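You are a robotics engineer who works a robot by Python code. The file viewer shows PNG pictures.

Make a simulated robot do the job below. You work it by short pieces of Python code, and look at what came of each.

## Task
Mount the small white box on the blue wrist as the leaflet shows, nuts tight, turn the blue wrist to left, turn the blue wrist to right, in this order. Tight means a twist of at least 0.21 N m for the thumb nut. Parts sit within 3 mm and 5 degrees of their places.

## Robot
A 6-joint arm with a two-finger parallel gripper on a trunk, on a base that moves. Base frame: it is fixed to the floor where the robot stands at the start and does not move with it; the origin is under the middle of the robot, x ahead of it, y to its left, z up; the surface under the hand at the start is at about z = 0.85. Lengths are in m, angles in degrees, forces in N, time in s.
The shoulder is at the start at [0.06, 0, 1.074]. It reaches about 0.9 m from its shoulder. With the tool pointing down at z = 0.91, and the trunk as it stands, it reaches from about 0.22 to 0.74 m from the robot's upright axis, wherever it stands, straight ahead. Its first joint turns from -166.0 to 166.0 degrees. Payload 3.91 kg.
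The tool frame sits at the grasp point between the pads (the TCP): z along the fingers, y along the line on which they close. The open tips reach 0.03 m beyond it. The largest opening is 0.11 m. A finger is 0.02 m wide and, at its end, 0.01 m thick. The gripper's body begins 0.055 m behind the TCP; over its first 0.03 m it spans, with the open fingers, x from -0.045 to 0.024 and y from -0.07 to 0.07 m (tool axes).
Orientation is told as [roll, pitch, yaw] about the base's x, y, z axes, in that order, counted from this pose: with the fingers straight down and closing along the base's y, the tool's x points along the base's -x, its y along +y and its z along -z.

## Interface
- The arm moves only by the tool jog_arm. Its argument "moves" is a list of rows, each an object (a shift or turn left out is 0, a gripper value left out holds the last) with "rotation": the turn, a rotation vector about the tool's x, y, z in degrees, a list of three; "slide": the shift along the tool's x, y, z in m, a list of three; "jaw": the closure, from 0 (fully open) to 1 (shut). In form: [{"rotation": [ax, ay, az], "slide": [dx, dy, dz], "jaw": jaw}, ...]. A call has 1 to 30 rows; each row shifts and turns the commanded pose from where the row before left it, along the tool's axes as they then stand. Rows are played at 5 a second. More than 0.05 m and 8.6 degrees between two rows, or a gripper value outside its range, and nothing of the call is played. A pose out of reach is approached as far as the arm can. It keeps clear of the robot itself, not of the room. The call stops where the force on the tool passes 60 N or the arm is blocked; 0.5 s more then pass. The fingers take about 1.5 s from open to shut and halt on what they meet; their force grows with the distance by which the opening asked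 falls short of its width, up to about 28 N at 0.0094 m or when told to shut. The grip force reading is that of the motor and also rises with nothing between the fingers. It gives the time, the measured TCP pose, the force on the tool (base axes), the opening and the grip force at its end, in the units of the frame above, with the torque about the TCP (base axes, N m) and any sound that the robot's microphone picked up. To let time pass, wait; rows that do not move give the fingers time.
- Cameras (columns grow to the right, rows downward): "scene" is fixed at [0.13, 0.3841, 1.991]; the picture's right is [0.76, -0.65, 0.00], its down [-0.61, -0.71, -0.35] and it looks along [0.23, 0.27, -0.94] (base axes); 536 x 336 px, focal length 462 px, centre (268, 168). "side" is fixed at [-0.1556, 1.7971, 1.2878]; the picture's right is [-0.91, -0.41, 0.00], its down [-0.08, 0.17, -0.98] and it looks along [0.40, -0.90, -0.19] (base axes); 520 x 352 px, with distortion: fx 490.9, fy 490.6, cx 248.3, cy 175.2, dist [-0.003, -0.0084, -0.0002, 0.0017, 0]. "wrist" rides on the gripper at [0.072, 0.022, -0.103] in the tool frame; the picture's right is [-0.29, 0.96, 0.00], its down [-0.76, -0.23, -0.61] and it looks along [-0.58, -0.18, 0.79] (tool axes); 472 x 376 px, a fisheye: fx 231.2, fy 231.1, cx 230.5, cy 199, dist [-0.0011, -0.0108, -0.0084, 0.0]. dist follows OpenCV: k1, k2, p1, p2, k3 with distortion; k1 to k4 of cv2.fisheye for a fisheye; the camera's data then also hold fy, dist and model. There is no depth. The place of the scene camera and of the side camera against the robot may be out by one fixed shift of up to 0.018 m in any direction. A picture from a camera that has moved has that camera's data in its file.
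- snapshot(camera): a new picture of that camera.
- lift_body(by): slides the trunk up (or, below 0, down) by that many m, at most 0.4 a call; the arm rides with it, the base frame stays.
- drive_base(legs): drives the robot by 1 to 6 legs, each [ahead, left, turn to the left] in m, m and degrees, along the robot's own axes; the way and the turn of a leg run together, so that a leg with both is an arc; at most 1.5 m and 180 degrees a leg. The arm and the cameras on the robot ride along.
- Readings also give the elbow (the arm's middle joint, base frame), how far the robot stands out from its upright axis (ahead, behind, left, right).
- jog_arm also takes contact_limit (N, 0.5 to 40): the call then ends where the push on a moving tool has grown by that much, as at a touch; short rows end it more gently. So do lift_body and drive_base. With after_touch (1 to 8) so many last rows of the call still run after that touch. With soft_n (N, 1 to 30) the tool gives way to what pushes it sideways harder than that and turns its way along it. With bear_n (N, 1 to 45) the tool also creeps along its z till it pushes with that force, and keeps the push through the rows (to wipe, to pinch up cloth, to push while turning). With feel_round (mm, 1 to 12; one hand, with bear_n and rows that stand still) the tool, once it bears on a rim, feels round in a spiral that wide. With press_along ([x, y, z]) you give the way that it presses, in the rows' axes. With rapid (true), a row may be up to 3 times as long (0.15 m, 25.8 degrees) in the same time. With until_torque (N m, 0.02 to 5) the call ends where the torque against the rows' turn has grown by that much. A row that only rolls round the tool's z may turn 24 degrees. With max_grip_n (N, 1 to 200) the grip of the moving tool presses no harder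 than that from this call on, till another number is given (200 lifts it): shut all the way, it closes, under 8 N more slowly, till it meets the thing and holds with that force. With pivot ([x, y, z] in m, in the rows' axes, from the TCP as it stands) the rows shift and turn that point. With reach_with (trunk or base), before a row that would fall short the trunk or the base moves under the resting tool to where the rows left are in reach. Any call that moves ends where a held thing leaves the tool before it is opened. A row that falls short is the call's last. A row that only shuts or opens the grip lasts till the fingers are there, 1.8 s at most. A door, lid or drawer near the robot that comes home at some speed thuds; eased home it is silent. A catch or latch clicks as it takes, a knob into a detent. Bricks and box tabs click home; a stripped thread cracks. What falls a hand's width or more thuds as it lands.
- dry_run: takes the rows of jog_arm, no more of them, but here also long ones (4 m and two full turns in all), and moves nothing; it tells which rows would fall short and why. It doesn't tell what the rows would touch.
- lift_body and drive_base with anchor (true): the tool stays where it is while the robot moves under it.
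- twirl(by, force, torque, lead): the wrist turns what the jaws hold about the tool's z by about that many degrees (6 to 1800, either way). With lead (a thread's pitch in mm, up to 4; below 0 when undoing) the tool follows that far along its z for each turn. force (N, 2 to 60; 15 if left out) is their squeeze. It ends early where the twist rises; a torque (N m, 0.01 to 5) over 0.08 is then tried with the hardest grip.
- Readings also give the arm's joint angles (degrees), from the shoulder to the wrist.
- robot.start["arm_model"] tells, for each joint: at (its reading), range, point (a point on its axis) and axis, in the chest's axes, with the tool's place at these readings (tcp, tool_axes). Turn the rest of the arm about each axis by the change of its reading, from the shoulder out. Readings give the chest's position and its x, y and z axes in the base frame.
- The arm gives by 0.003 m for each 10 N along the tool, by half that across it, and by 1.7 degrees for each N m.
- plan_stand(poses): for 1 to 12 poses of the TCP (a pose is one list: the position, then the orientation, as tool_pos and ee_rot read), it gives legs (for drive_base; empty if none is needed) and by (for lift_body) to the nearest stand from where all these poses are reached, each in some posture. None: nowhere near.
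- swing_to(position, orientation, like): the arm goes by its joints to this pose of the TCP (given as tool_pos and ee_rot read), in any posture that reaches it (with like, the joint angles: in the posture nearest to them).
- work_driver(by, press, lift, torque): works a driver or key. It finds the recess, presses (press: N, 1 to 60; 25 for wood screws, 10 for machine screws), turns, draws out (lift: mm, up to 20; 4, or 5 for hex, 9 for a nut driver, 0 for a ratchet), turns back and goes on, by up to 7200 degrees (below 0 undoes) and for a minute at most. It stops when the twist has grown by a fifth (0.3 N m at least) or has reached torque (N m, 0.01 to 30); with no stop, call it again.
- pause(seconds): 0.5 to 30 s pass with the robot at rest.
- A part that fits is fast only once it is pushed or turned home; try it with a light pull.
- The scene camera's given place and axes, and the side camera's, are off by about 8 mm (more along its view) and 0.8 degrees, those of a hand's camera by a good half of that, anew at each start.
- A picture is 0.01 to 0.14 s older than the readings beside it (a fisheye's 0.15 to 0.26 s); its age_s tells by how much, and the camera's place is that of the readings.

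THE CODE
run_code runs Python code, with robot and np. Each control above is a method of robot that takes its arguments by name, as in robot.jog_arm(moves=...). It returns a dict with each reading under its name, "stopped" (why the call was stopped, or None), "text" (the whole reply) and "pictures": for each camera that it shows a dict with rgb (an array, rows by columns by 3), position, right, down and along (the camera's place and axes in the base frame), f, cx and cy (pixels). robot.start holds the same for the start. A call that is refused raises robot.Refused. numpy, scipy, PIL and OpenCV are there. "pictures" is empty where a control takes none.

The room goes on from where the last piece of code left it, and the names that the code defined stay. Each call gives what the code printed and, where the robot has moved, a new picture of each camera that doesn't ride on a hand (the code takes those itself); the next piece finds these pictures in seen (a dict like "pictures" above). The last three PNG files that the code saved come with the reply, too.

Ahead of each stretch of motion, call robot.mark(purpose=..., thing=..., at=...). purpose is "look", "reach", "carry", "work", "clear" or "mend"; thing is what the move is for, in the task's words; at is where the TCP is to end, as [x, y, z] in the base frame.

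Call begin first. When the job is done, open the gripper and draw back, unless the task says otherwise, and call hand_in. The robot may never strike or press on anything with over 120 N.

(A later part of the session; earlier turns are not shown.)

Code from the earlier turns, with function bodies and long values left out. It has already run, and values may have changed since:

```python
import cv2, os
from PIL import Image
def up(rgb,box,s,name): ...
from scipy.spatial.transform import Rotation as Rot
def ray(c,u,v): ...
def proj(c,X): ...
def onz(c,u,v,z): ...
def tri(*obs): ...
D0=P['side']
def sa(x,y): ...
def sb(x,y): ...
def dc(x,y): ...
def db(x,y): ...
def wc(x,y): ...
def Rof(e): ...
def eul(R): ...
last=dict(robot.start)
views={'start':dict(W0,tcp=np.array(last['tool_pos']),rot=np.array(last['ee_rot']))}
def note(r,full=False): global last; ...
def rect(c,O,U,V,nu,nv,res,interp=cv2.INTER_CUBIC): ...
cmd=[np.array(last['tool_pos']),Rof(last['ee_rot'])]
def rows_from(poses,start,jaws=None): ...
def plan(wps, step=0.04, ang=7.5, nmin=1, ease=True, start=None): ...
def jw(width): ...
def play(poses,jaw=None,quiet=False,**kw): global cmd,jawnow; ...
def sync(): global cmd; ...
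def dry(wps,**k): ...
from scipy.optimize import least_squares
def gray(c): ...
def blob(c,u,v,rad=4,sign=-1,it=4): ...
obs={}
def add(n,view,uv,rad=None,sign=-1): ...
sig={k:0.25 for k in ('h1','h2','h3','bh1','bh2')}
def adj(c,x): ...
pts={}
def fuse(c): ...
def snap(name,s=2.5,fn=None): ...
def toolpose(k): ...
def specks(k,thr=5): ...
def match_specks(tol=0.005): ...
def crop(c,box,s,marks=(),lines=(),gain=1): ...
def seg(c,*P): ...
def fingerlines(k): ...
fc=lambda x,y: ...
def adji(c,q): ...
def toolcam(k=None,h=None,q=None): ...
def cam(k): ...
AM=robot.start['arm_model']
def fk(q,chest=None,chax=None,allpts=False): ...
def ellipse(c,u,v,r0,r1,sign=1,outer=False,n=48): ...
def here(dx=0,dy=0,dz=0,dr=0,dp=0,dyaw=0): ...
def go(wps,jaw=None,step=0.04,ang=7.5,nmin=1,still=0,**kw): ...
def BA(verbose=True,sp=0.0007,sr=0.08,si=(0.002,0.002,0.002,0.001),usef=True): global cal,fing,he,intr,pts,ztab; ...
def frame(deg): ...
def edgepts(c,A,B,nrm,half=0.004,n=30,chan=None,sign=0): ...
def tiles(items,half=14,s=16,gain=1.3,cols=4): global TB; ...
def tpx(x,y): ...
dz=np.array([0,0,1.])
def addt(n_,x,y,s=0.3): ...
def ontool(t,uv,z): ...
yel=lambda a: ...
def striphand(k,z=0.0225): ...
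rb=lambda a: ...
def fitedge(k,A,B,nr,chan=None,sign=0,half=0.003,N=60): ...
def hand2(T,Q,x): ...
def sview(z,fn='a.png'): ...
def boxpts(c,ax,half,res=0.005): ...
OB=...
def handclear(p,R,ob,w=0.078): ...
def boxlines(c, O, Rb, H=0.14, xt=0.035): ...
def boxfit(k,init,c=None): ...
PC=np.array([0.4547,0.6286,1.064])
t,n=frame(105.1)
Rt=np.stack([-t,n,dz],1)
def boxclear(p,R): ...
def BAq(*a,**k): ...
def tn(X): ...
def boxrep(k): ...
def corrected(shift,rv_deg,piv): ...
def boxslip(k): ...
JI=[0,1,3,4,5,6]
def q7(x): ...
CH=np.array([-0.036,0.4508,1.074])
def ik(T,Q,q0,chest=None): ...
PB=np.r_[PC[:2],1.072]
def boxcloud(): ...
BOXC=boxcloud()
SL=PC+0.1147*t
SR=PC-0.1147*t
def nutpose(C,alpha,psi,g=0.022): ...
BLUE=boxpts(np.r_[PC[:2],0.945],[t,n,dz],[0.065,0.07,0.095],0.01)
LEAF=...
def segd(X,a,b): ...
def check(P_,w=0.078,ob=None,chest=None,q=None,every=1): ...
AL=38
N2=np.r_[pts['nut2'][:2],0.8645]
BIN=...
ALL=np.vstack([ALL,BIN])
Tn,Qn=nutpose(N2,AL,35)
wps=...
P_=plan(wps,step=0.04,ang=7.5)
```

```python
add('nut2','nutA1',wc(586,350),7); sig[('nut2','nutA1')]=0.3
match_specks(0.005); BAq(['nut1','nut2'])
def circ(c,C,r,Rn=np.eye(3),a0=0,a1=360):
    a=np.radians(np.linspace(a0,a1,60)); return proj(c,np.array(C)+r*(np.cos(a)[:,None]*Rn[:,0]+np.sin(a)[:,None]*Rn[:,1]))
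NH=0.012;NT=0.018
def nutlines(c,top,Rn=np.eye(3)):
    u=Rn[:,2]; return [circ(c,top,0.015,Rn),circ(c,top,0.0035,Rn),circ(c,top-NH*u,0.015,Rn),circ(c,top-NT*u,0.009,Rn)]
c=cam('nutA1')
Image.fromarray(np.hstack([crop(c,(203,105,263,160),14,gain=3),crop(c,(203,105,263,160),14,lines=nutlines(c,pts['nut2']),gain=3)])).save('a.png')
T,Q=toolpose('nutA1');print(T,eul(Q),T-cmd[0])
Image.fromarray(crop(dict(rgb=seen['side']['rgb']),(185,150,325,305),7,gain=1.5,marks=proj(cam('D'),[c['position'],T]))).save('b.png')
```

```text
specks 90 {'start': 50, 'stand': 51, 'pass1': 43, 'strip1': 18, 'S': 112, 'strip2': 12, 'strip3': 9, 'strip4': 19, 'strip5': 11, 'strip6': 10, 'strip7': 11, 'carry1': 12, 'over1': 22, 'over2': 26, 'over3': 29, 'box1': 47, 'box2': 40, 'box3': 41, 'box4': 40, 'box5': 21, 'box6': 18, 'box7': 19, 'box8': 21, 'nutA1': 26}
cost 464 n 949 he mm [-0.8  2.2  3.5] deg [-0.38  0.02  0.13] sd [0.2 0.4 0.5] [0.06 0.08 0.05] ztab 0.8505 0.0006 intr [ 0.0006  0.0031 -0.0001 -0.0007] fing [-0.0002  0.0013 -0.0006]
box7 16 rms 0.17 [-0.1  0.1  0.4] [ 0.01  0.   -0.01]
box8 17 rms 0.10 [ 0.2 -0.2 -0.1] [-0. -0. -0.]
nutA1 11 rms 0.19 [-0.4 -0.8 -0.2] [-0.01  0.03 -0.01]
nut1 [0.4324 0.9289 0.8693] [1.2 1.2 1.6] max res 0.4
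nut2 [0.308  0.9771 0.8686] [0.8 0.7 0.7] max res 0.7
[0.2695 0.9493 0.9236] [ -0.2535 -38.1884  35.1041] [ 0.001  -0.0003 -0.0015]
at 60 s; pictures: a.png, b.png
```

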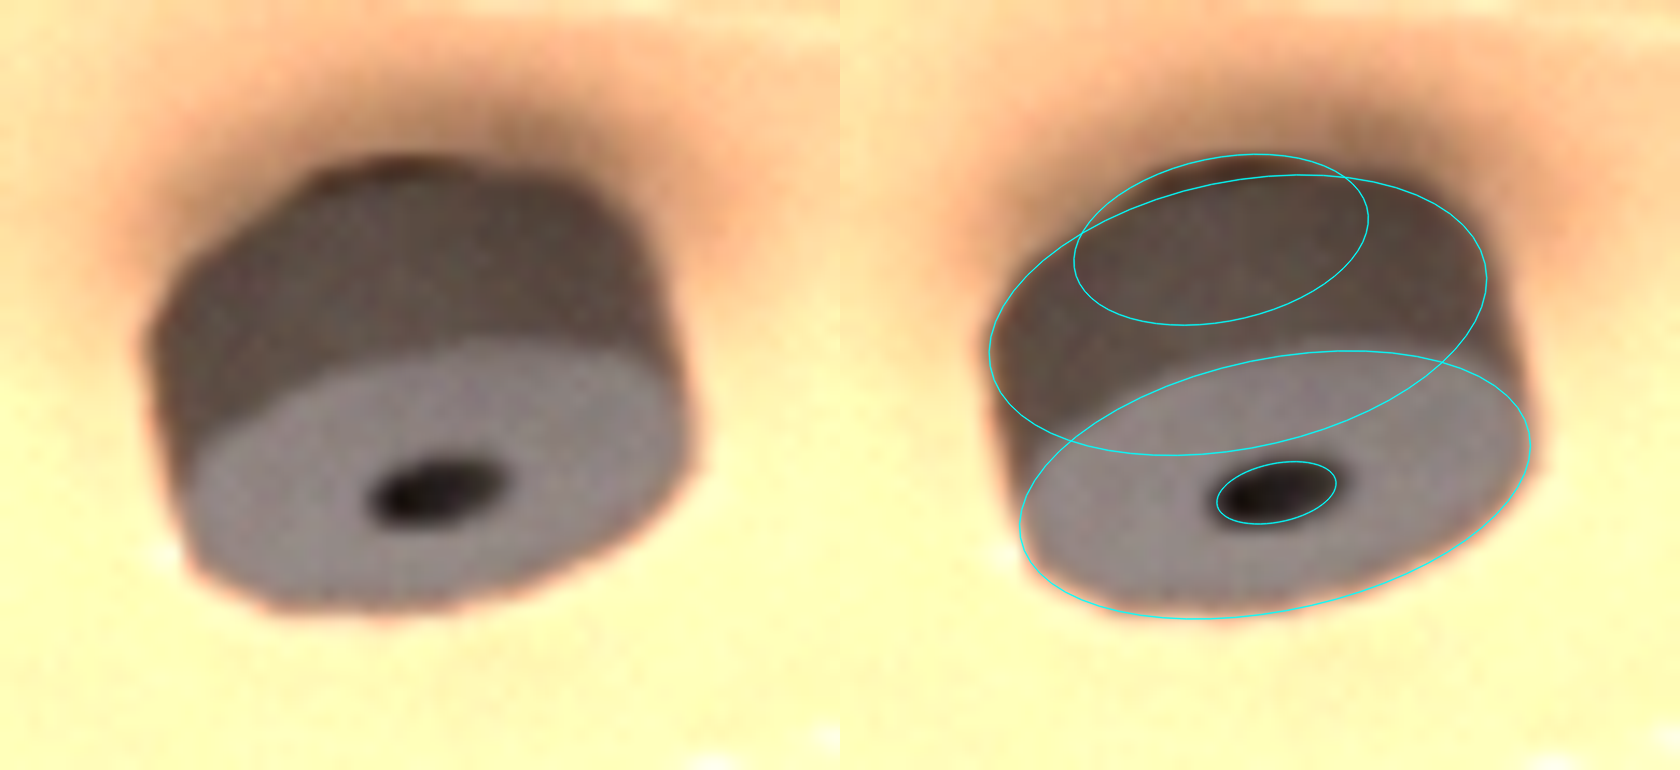

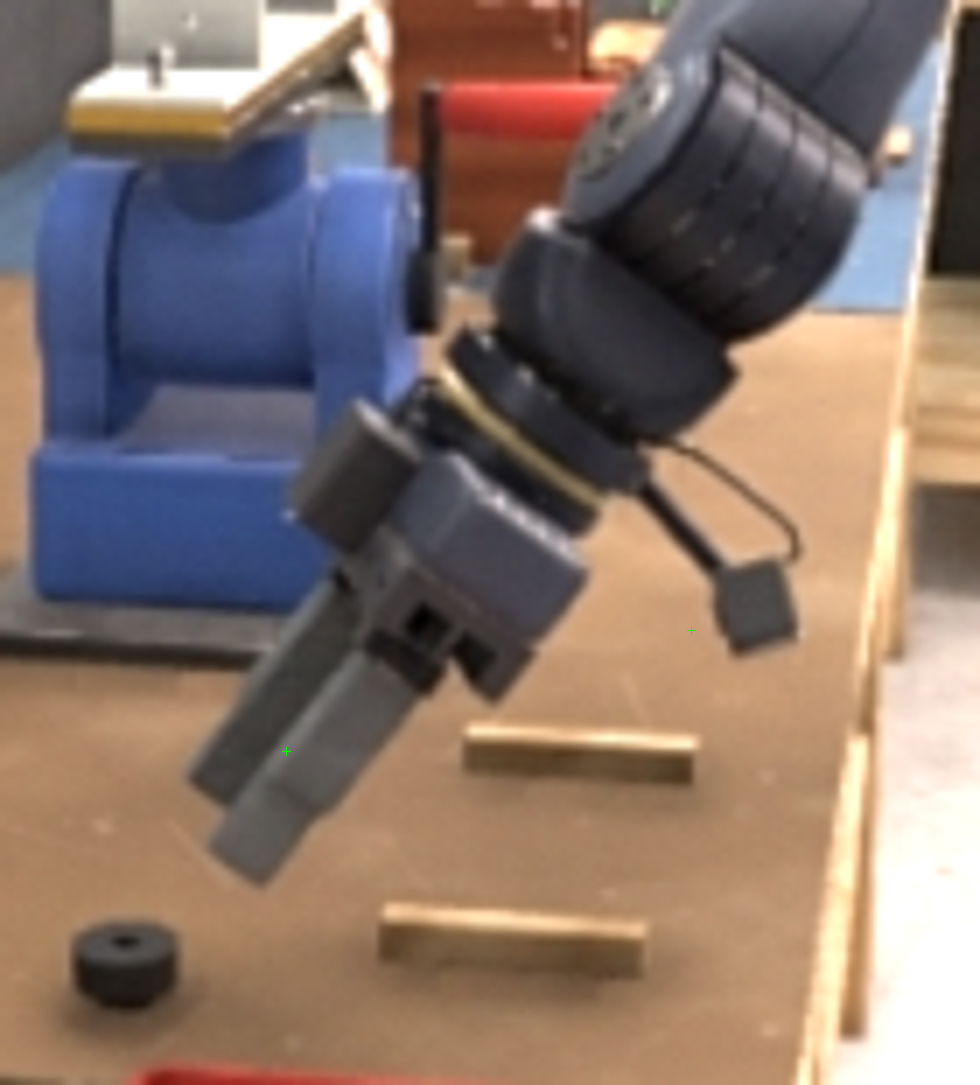

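```python
off=T-cmd[0]
N2=np.r_[pts['nut2'][:2],0.8655]; Tn,Qn=nutpose(N2,AL,35)
r=go([list(Tn-off)+[0.2,-AL+0.2,35]],step=0.015,jaw=jw(0.04),still=2)
v=snap('nutA2',fn='a.png')
if not r['stopped'] and np.linalg.norm(r['mean force'])<2:
    r=play([tuple(cmd)]*2,jaw=[1.0]*2,max_grip_n=20)
    v=snap('nutA3')
```

```text
t: 61.7
tool_pos: [0.2963, 0.9702, 0.8835]
ee_rot: [0.2, -37.9, 34.8]
contact_force: [0.2, 0.4, 0.6]
mean force: [0.12, -0.18, -0.41]
ft_torque: [0.02, 0.0, 0.05]
width: 0.0413
grip_force: 0.1
joint angles: [-69.1, 53.4, 0.0, 84.4, -66.0, 22.1, 92.7]
elbow: [0.1227, 0.7073, 1.3148]
joints allow a turn about the tool's z of: [80.0, -260.0]
robot x, y, heading: [-0.0333, 0.4482, 0.1]
chest position: [-0.0363, 0.4527, 1.0734]
rows 7 stopped None err mm [ 0.3737  0.5355 -0.8841] rot err [ 0.0572 -0.082  -0.2   ]
t: 62.7
tool_pos: [0.2965, 0.9705, 0.8837]
ee_rot: [0.1, -37.8, 35.4]
contact_force: [0.3, -0.4, 0.3]
mean force: [-0.12, 0.03, 0.28]
ft_torque: [-0.01, 0.03, 0.0]
width: 0.0306
grip_force: 17.8
joint angles: [-69.0, 53.2, 0.0, 84.5, -65.7, 21.8, 91.9]
elbow: [0.1241, 0.7042, 1.3165]
joints allow a turn about the tool's z of: [80.0, -260.0]
robot x, y, heading: [-0.0333, 0.4482, 0.1]
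chest position: [-0.0363, 0.4527, 1.0734]
rows 2 stopped None err mm [ 0.5737  0.8355 -0.6841] rot err [-0.0646 -0.0455  0.3387]
at 63 s; pictures: scene, side, a.png, w.png
```

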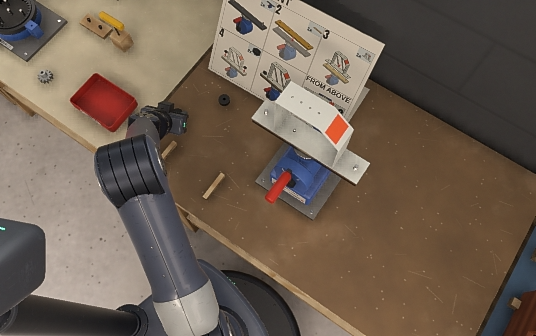

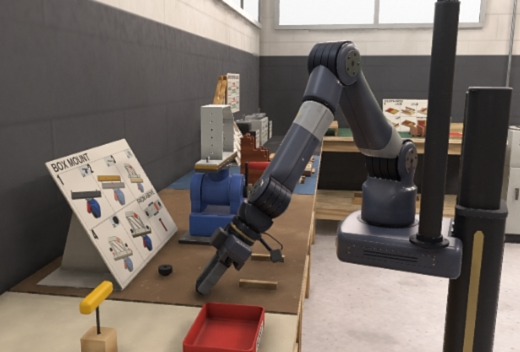

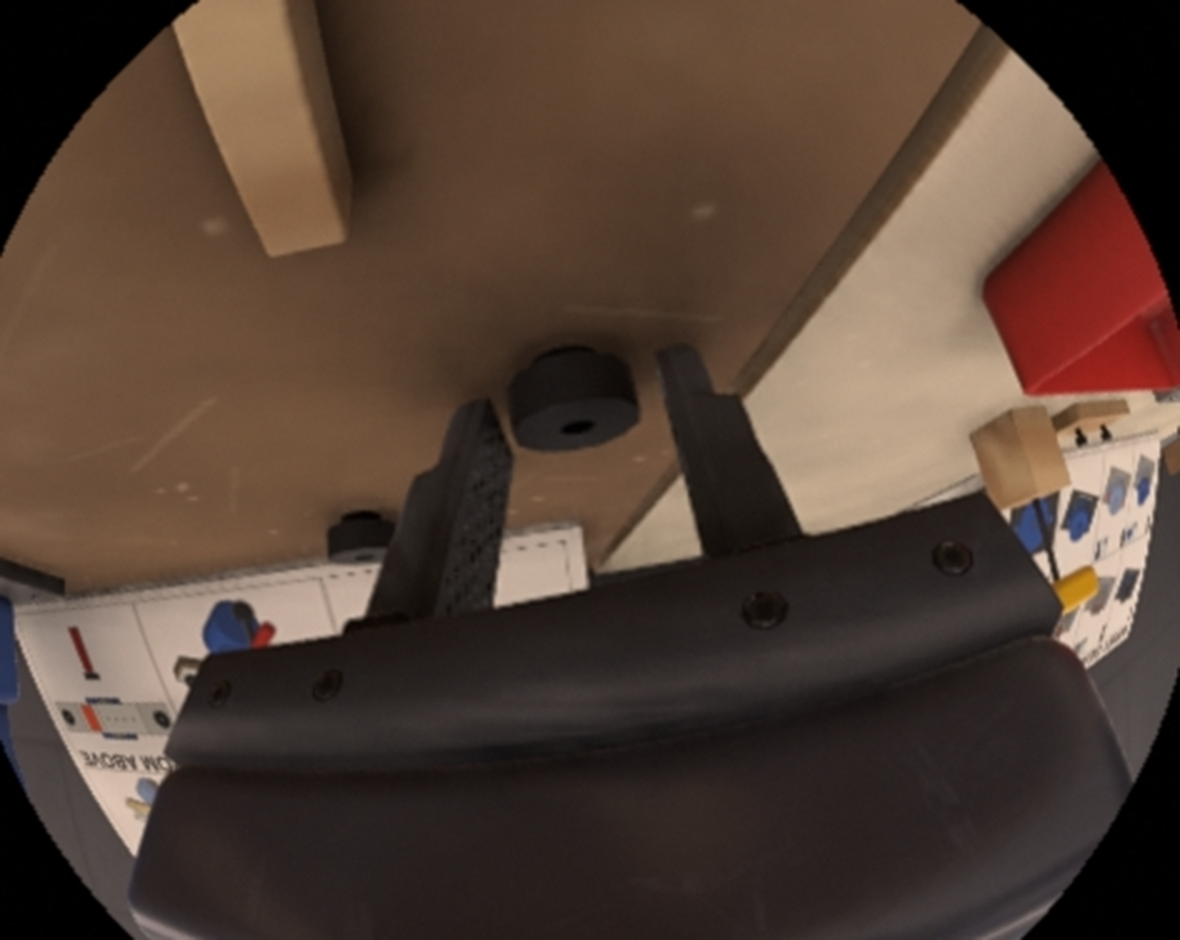

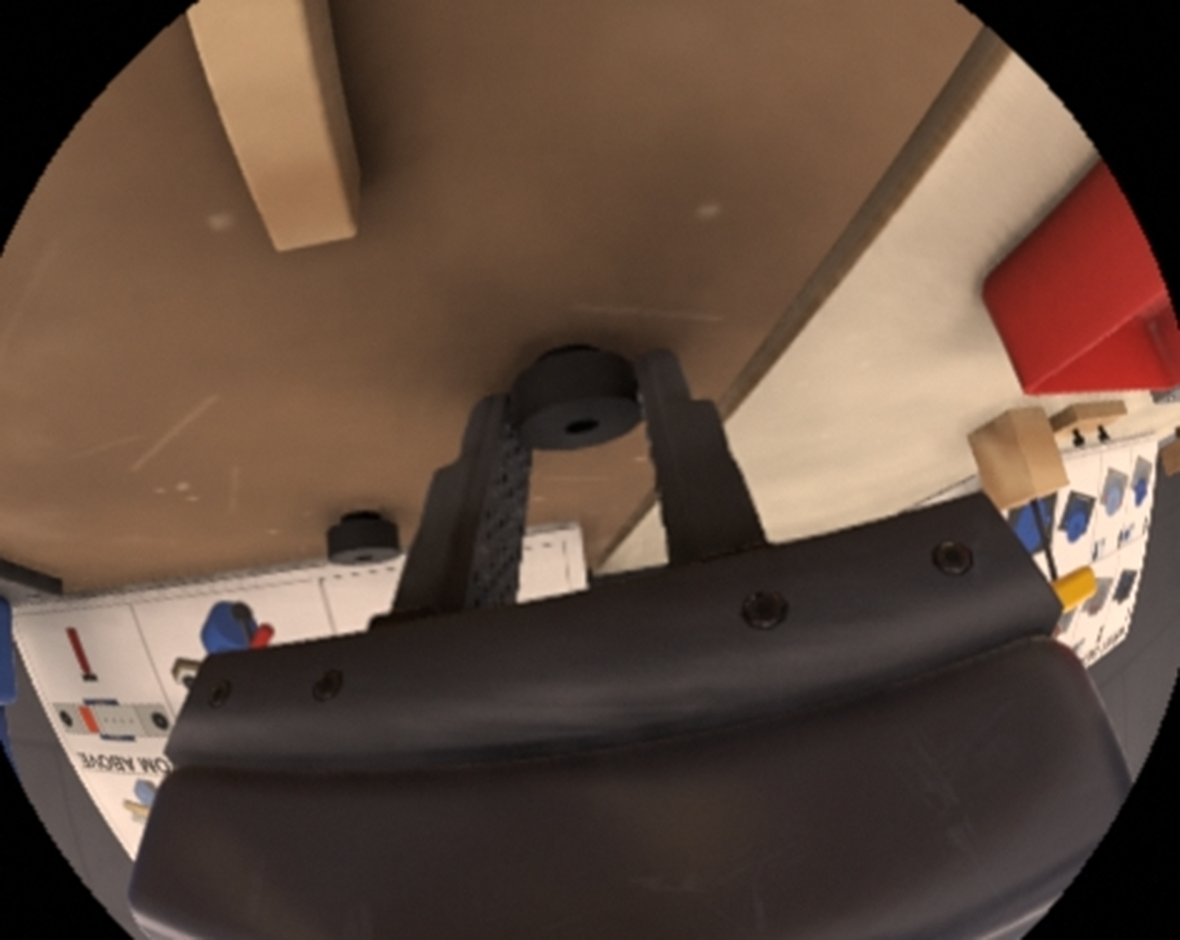

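```python
add('nut2','nutA2',wc(577,428),8); sig[('nut2','nutA2')]=0.3
add('nut1','nutA3',wc(364,555),4); sig[('nut1','nutA3')]=0.3
match_specks(0.005); BAq(['nut1','nut2','sLt'])
T,Q=toolpose('nutA3'); uv=blob(views['nutA3'],*wc(581,426),8); print(uv)
o,d=ray(cam('nutA3'),*uv); X=o+d*((pts['nut2']-o)@d)
NTOP=Q.T@(X-T); NAX=Q.T@dz; print(NTOP,Q.T@(pts['nut2']-T),NAX,eul(Q))
NBOT=NTOP-NT*NAX; AL=37.85
def overstud(S,zb,psi):
    Q=Rof([0,-AL,psi]); return list(np.r_[S[:2],zb]-Q@NBOT)+[0,-AL,psi]
wps=[list(cmd[0]+[-0.003,-0.008,0.05])+[0,-AL,36],[0.29,0.86,1.12,0,-AL,50],[0.335,0.60,1.175,0,-AL,88],[0.44,0.485,1.155,0,-AL,122],overstud(SR,1.098,132)]
P_=plan(wps,step=0.04,ang=7.5); check(P_,w=0.031,every=2)
print(robot.dry_run(moves=rows_from(P_,cmd))['text'])
```

```text
specks 89 {'start': 50, 'stand': 51, 'pass1': 43, 'strip1': 18, 'S': 112, 'strip2': 12, 'strip3': 9, 'strip4': 19, 'strip5': 11, 'strip6': 10, 'strip7': 11, 'carry1': 12, 'over1': 22, 'over2': 26, 'over3': 29, 'box1': 47, 'box2': 40, 'box3': 41, 'box4': 40, 'box5': 21, 'box6': 18, 'box7': 19, 'box8': 21, 'nutA1': 26, 'nutA2': 16, 'nutA3': 18}
cost 481 n 961 he mm [-0.9  2.2  3.7] deg [-0.38  0.05  0.09] sd [0.2 0.4 0.5] [0.06 0.08 0.04] ztab 0.8504 0.0005 intr [ 0.0004  0.003  -0.0001 -0.0007] fing [-0.0002  0.0012 -0.0006]
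nutA1 10 rms 0.19 [-1.3 -1.   0.1] [ 0.01  0.05 -0.  ]
nutA2 4 rms 0.13 [0.4 0.2 0.4] [-0.03 -0.02  0.05]
nutA3 5 rms 0.11 [ 1.  -0.1 -1. ] [ 0.01 -0.02 -0.04]
nut1 [0.4337 0.9299 0.8609] [1.2 0.5 0.8] max res 3.4
nut2 [0.3077 0.9776 0.8682] [0.7 0.5 0.6] max res 0.7
sLt [0.4247 0.7395 1.0911] [0.5 0.4 0.8] max res 0.4
(np.float64(232.1790739478089), np.float64(170.02962871133707))
[-0.0003  0.0003  0.0197] [-0.0005  0.0004  0.0196] [-0.6127  0.0009 -0.7904] [  0.0662 -37.7816  35.2392]
0 [0.295 0.968 0.9  ] [-69  51  85 -62  23  89] 0.00 hand [ 61 110  45  80 112] arm [205 217 157]
2 [0.292 0.953 0.967] [-69  42  88 -49  25  72] 0.00 hand [ 77 124 103 125 173] arm [221 233 198]
4 [0.291 0.924 1.039] [-66  30  91 -35  27  52] 0.00 hand [137 163 127 198 174] arm [234 256 206]
6 [0.29  0.882 1.103] [-62  19  95 -18  31  28] 0.00 hand [181 133 114 185 170] arm [244 291 187]
8 [0.293 0.815 1.138] [-53   8 101   4  33  -6] 0.00 hand [138  92  94 153 131] arm [249 321 161]
10 [0.302 0.741 1.158] [-38   0 105  25  43 -41] 0.00 hand [114  80  48 109 116] arm [249 342 156]
12 [0.317 0.666 1.17 ] [-20  -2 105  36  59 -71] 0.00 hand [100  53  44 115 116] arm [249 349 152]
14 [0.337 0.594 1.175] [ -3   3  99  39  78 -95] 0.00 hand [ 77  55  39 122 120] arm [249 336 159]
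16 [0.374 0.529 1.17 ] [   6   14   88   35   92 -114] 0.00 hand [ 89  41  53 120 136] arm [247 290 172]
18 [0.425 0.488 1.159] [   9   27   73   30  103 -127] 0.00 hand [ 66  22  66 141 149] arm [234 238 183]
20 [0.481 0.501 1.137] [   5   40   57   27  109 -132] 0.00 hand [ 30  16  49 126 129] arm [210 172 151]
21 [0.493 0.509 1.131] [   4   43   54   27  110 -132] 0.00 hand [ 15  11  45 119 124] arm [202 157 140]
every row is in reach
at 63 s; pictures: scene, side
```

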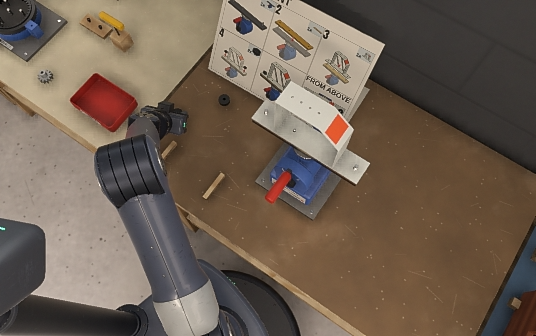

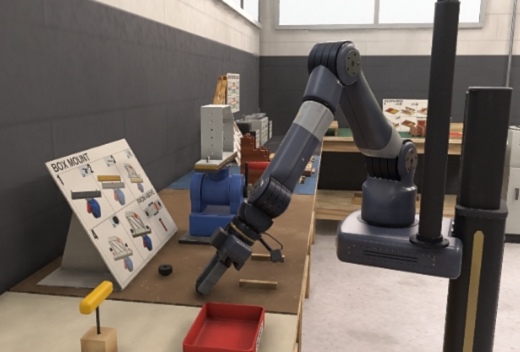

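```python
del obs['nut1']['nutA3']
robot.mark(purpose='carry',thing='thumb nut',at=[float(x) for x in overstud(SR,1.087,132)[:3]])
r=play(P_+[P_[-1]]*2)
v=snap('nutA4'); print(blob(v,*wc(581,426),8))
match_specks(0.005); BAq(['nut1','nut2'])
def studlines(c,S,z0=1.075,z1=1.090):
    return [circ(c,np.r_[S[:2],z0],0.003),circ(c,np.r_[S[:2],z1],0.003),circ(c,np.r_[S[:2],z0],0.0044)]
def nutview(k,S,fn='a.png',box=(195,95,265,185),gain=1.5,held=True):
    c=cam(k); T,Q=toolpose(k); top=T+Q@NTOP; u=Q@NAX; Rn=np.stack([np.cross(Q[:,1],u),Q[:,1],u],1)
    print('nut bottom - stud (t,n,z)',tn(top-NT*u)-tn(np.r_[S[:2],0]),'tilt',np.degrees([u@t,u@n]),'true-cmd',(T-cmd[0])*1000)
    Image.fromarray(np.hstack([crop(c,box,12,gain=gain)[::-1,::-1],crop(c,box,12,lines=(nutlines(c,top,Rn) if held else [])+studlines(c,S),gain=gain)[::-1,::-1]])).save(fn)
nutview('nutA4',SR)
```

```text
t: 68.3
tool_pos: [0.4921, 0.509, 1.1298]
ee_rot: [0.2, -37.8, 131.7]
contact_force: [-1.0, -0.2, 0.8]
mean force: [0.08, 0.23, -0.17]
ft_torque: [0.0, -0.02, 0.01]
width: 0.0306
grip_force: 17.8
joint angles: [3.6, 42.3, 0.0, 54.5, 27.2, 109.8, -132.2]
elbow: [0.2471, 0.4369, 1.3631]
joints allow a turn about the tool's z of: [300.0, -40.0]
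robot x, y, heading: [-0.0333, 0.4482, 0.1]
chest position: [-0.0346, 0.4498, 1.0752]
rows 24 stopped None err mm [-0.9241  0.1535 -1.5592] rot err [-0.1426  0.0843 -0.1773]
(np.float64(232.48114677469619), np.float64(169.62698660018697))
specks 90 {'start': 50, 'stand': 51, 'pass1': 43, 'strip1': 18, 'S': 112, 'strip2': 12, 'strip3': 9, 'strip4': 19, 'strip5': 11, 'strip6': 10, 'strip7': 11, 'carry1': 12, 'over1': 22, 'over2': 26, 'over3': 29, 'box1': 47, 'box2': 40, 'box3': 41, 'box4': 40, 'box5': 21, 'box6': 18, 'box7': 19, 'box8': 21, 'nutA1': 26, 'nutA2': 16, 'nutA3': 18, 'nutA4': 11}
cost 474 n 983 he mm [-0.9  2.3  3.6] deg [-0.37  0.06  0.09] sd [0.2 0.4 0.5] [0.06 0.08 0.04] ztab 0.8505 0.0005 intr [ 0.0002  0.0032 -0.0002 -0.0006] fing [-0.0002  0.0012 -0.0007]
nutA2 5 rms 0.13 [0.5 0.3 0.4] [-0.02 -0.01  0.07]
nutA3 5 rms 0.11 [ 1.  0. -1.] [ 0.   -0.02 -0.06]
nutA4 9 rms 0.08 [ 0.8 -0.2  0.6] [ 0.01 -0.03 -0.02]
nut1 [0.4319 0.929  0.8692] [1.2 1.2 1.6] max res 0.4
nut2 [0.3073 0.9774 0.8685] [0.7 0.5 0.6] max res 0.6
nut bottom - stud (t,n,z) [   0.2    0.3 1097.2] tilt [0.0746 0.0311] true-cmd [ 0.2016  0.382  -0.7808]
at 68 s; pictures: scene, side, w.png, a.png
```

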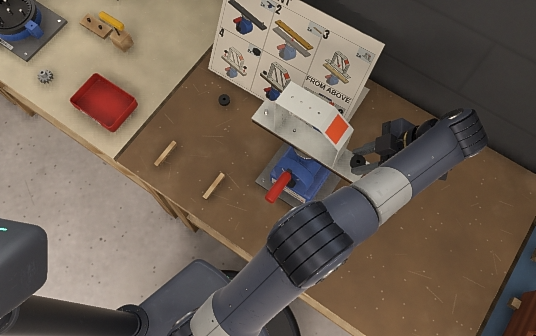

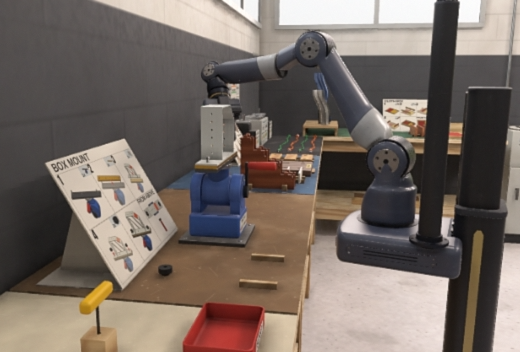

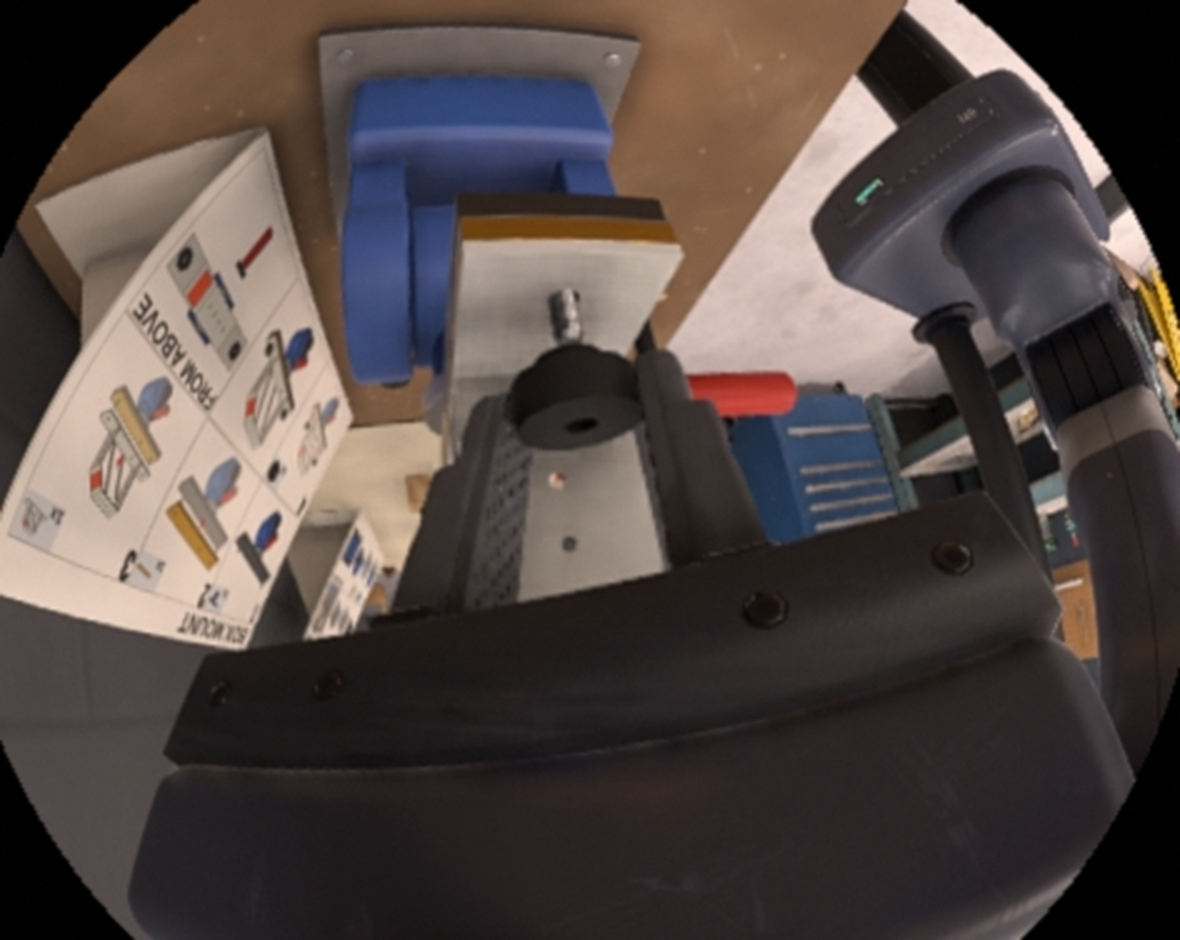

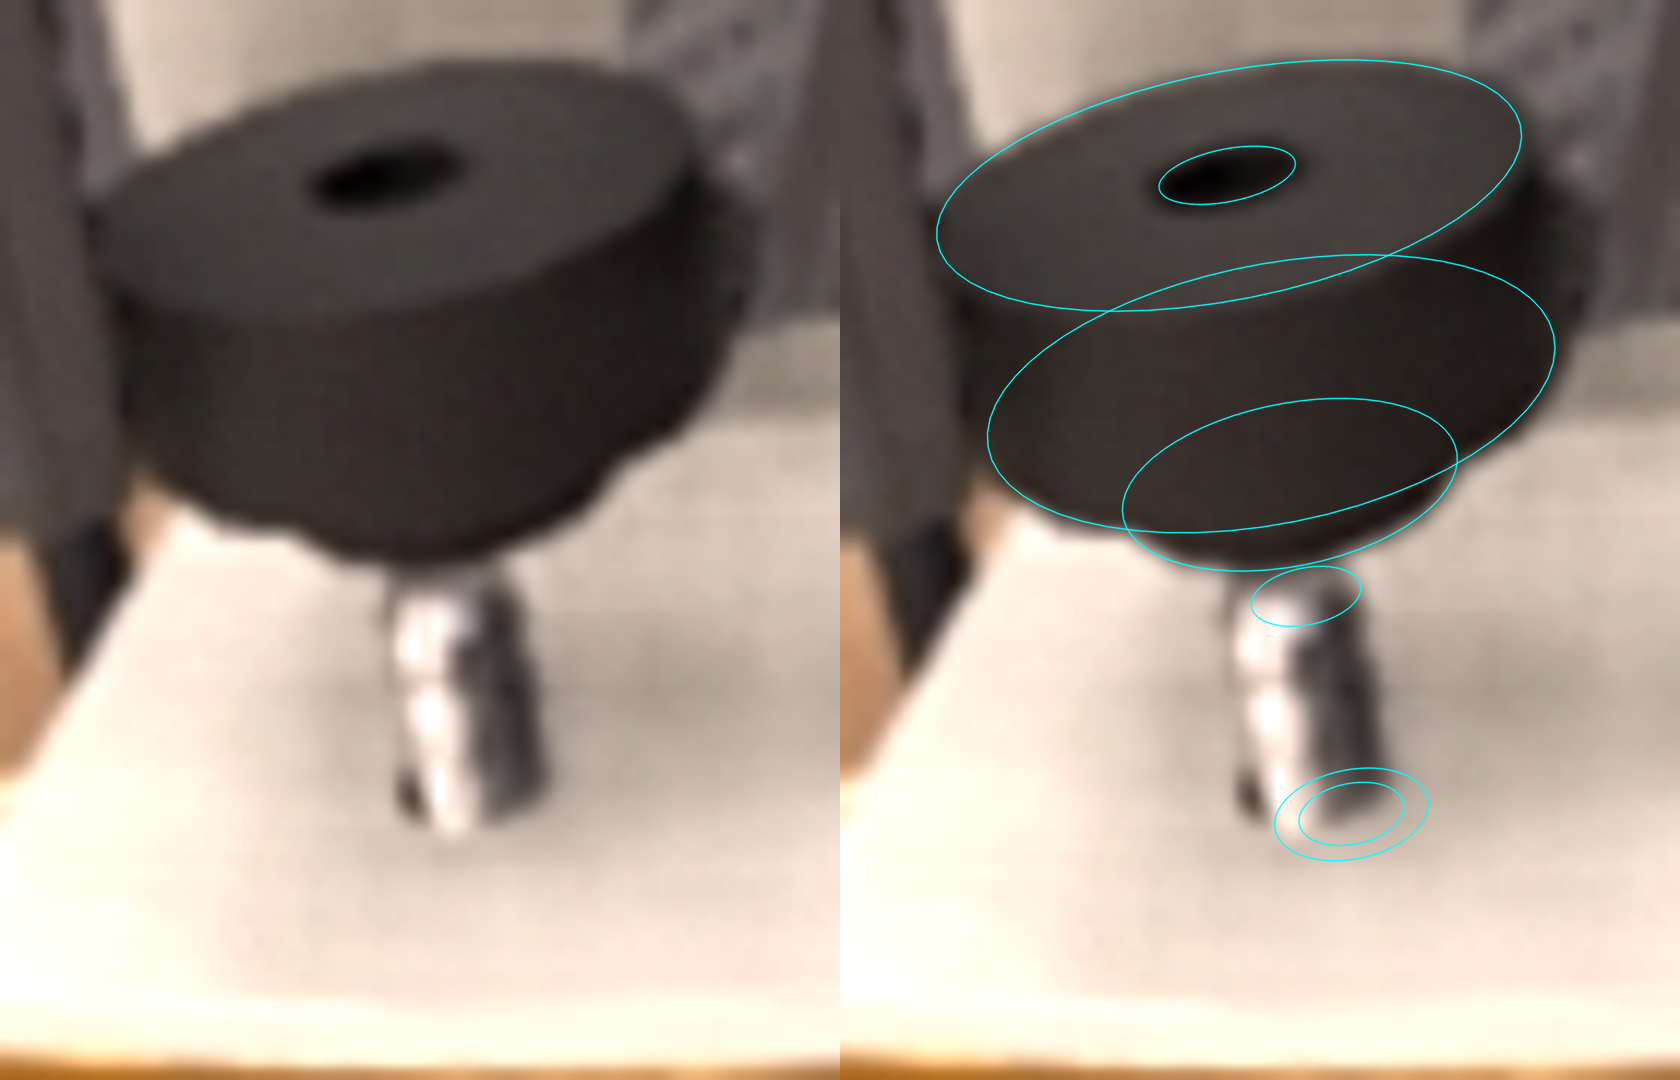

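```python
def platelines(c,end):
    L=[]
    for z in (1.056,1.064,1.072,1.075):
        p=np.r_[PC[:2],z]; L.append(seg(c,p+end*0.075*t+0.028*n,p+end*0.135*t+0.028*n,p+end*0.135*t-0.028*n,p+end*0.075*t-0.028*n))
    p=np.r_[PC[:2],1.075]+end*0.075*t
    L.append(seg(c,p+0.028*n+0.09*dz,p+0.028*n,p-0.028*n,p-0.028*n+0.09*dz)); return L
c=cam('nutA4')
Image.fromarray(np.vstack([crop(c,(165,65,290,165),8)[::-1,::-1],crop(c,(165,65,290,165),8,lines=platelines(c,-1)+studlines(c,SR))[::-1,::-1]])).save('a.png')
Sn=dict(cam('S'),rgb=seen['scene']['rgb'])
T,Q=toolpose('nutA4'); top=T+Q@NTOP
im=rect(Sn,np.r_[SR[:2],top[2]],-t,-n,600,600,0.0001); im=np.clip(im*2.,0,255).astype(np.uint8); cv2.circle(im,(300,300),150,(0,255,0),1); cv2.circle(im,(300,300),40,(0,255,0),1)
v_=c['position']-np.r_[SR[:2],1.083]; v_[2]=0; v_/=np.linalg.norm(v_); side=np.cross(dz,v_); print(v_,side)
im2=rect(c,np.r_[SR[:2],1.09],side,-dz,600,600,0.0001); im2=np.clip(im2*1.3,0,255).astype(np.uint8)
for x in (260,300,340): cv2.line(im2,(x,0),(x,600),(0,255,0),1)
Image.fromarray(np.hstack([im,im2])).save('b.png')
print(tn(onz(Sn,*blob(Sn,*proj(Sn,top)[0],2.5),top[2]-0.001))-tn(SR))
```

```text
[ 0.5471 -0.8371  0.    ] [ 0.8371  0.5471 -0.    ]
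[ 1.1  0.1 50.2]
at 68 s; pictures: a.png, b.png
```

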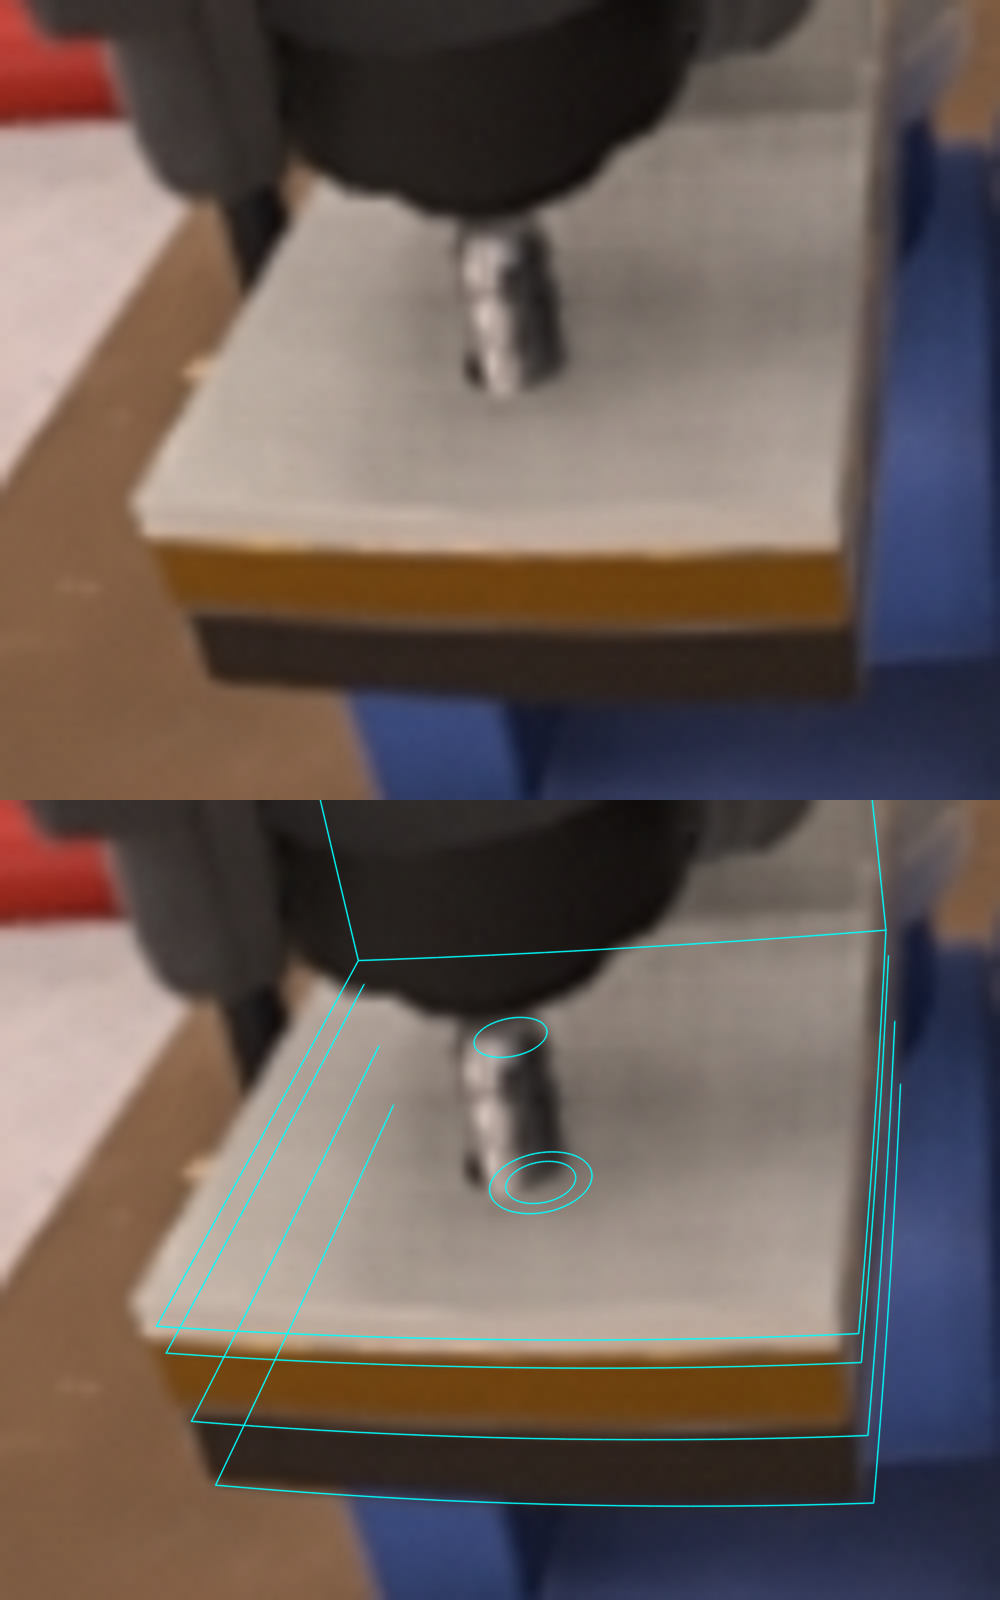

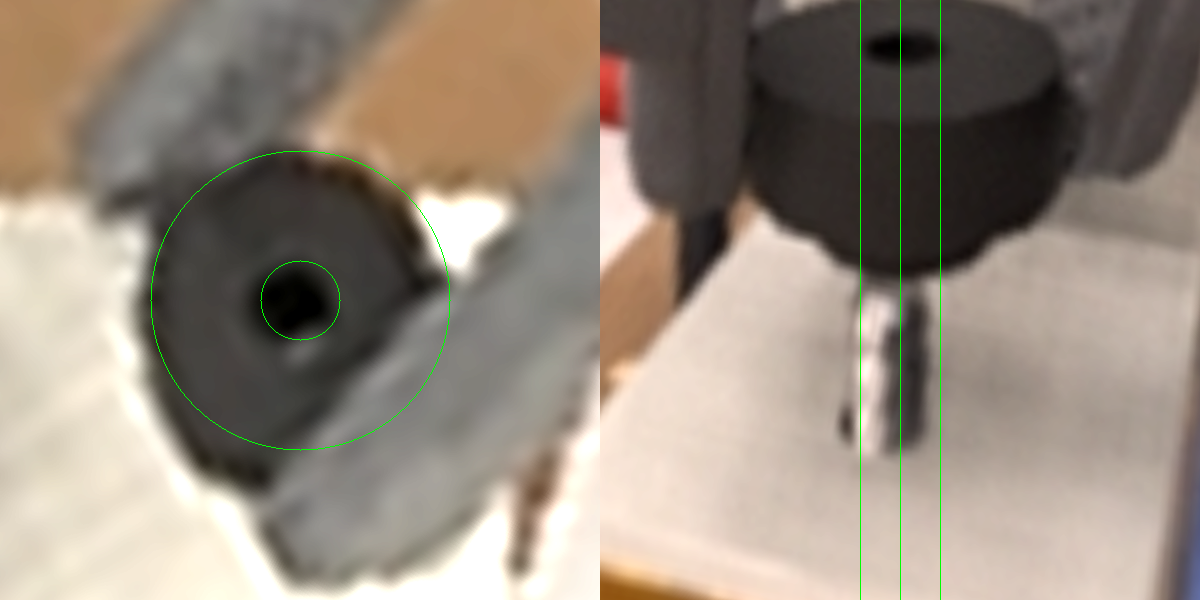

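```python
dd=-0.00125*side+0.0002*v_
SR=SR-0.001*side
r=go([here(dd[0],dd[1],-0.003),here(dd[0],dd[1],-0.017)],step=0.0015,contact_limit=2.5)
v=snap('nutA5'); print(blob(v,*wc(581,426),8))
match_specks(0.005); BAq([]); nutview('nutA5',SR)
```

```text
t: 71.5
tool_pos: [0.4927, 0.509, 1.1158]
ee_rot: [0.2, -37.8, 131.7]
contact_force: [0.6, -0.6, -0.9]
ft_torque: [-0.01, -0.03, 0.01]
width: 0.0306
grip_force: 17.2
joint angles: [3.7, 42.9, 0.0, 56.1, 26.8, 108.0, -133.3]
elbow: [0.2491, 0.4364, 1.3611]
joints allow a turn about the tool's z of: [300.0, -30.0]
robot x, y, heading: [-0.0333, 0.4481, 0.1]
chest position: [-0.0344, 0.4497, 1.0751]
stopped in row 13: the force on the tool changed by as much as was asked; the commanded pose now lies on the row's line, as far along as the tool got
rows 14 stopped stopped in row 13: the force on the tool changed by as much as was asked; the commanded pose now lies on the row's line, as far along as the tool got err mm [0.6128 1.0048 1.4408] rot err [-0.1426  0.0843 -0.1773]
(np.float64(232.46931339908284), np.float64(169.57805138513726))
specks 92 {'start': 50, 'stand': 51, 'pass1': 43, 'strip1': 18, 'S': 112, 'strip2': 12, 'strip3': 9, 'strip4': 19, 'strip5': 11, 'strip6': 10, 'strip7': 11, 'carry1': 12, 'over1': 22, 'over2': 26, 'over3': 29, 'box1': 47, 'box2': 40, 'box3': 41, 'box4': 40, 'box5': 21, 'box6': 18, 'box7': 19, 'box8': 21, 'nutA1': 26, 'nutA2': 16, 'nutA3': 18, 'nutA4': 11, 'nutA5': 13}
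cost 494 n 1007 he mm [-0.9  2.4  3.5] deg [-0.37  0.07  0.08] sd [0.2 0.4 0.5] [0.06 0.08 0.04] ztab 0.8506 0.0005 intr [ 0.0002  0.0033 -0.0002 -0.0006] fing [-0.0002  0.0012 -0.0008]
nutA3 5 rms 0.11 [ 1.  0. -1.] [ 0.   -0.02 -0.06]
nutA4 10 rms 0.06 [ 0.7 -0.2  0.7] [ 0.01 -0.03 -0.02]
nutA5 11 rms 0.10 [ 0.2 -0.1 -0.1] [-0.   -0.01  0.01]
nut bottom - stud (t,n,z) [   0.2    0.5 1082.8] tilt [0.0276 0.0607] true-cmd [-0.1319 -0.2808  0.4044]
at 71 s; pictures: scene, side, w.png, a.png
```

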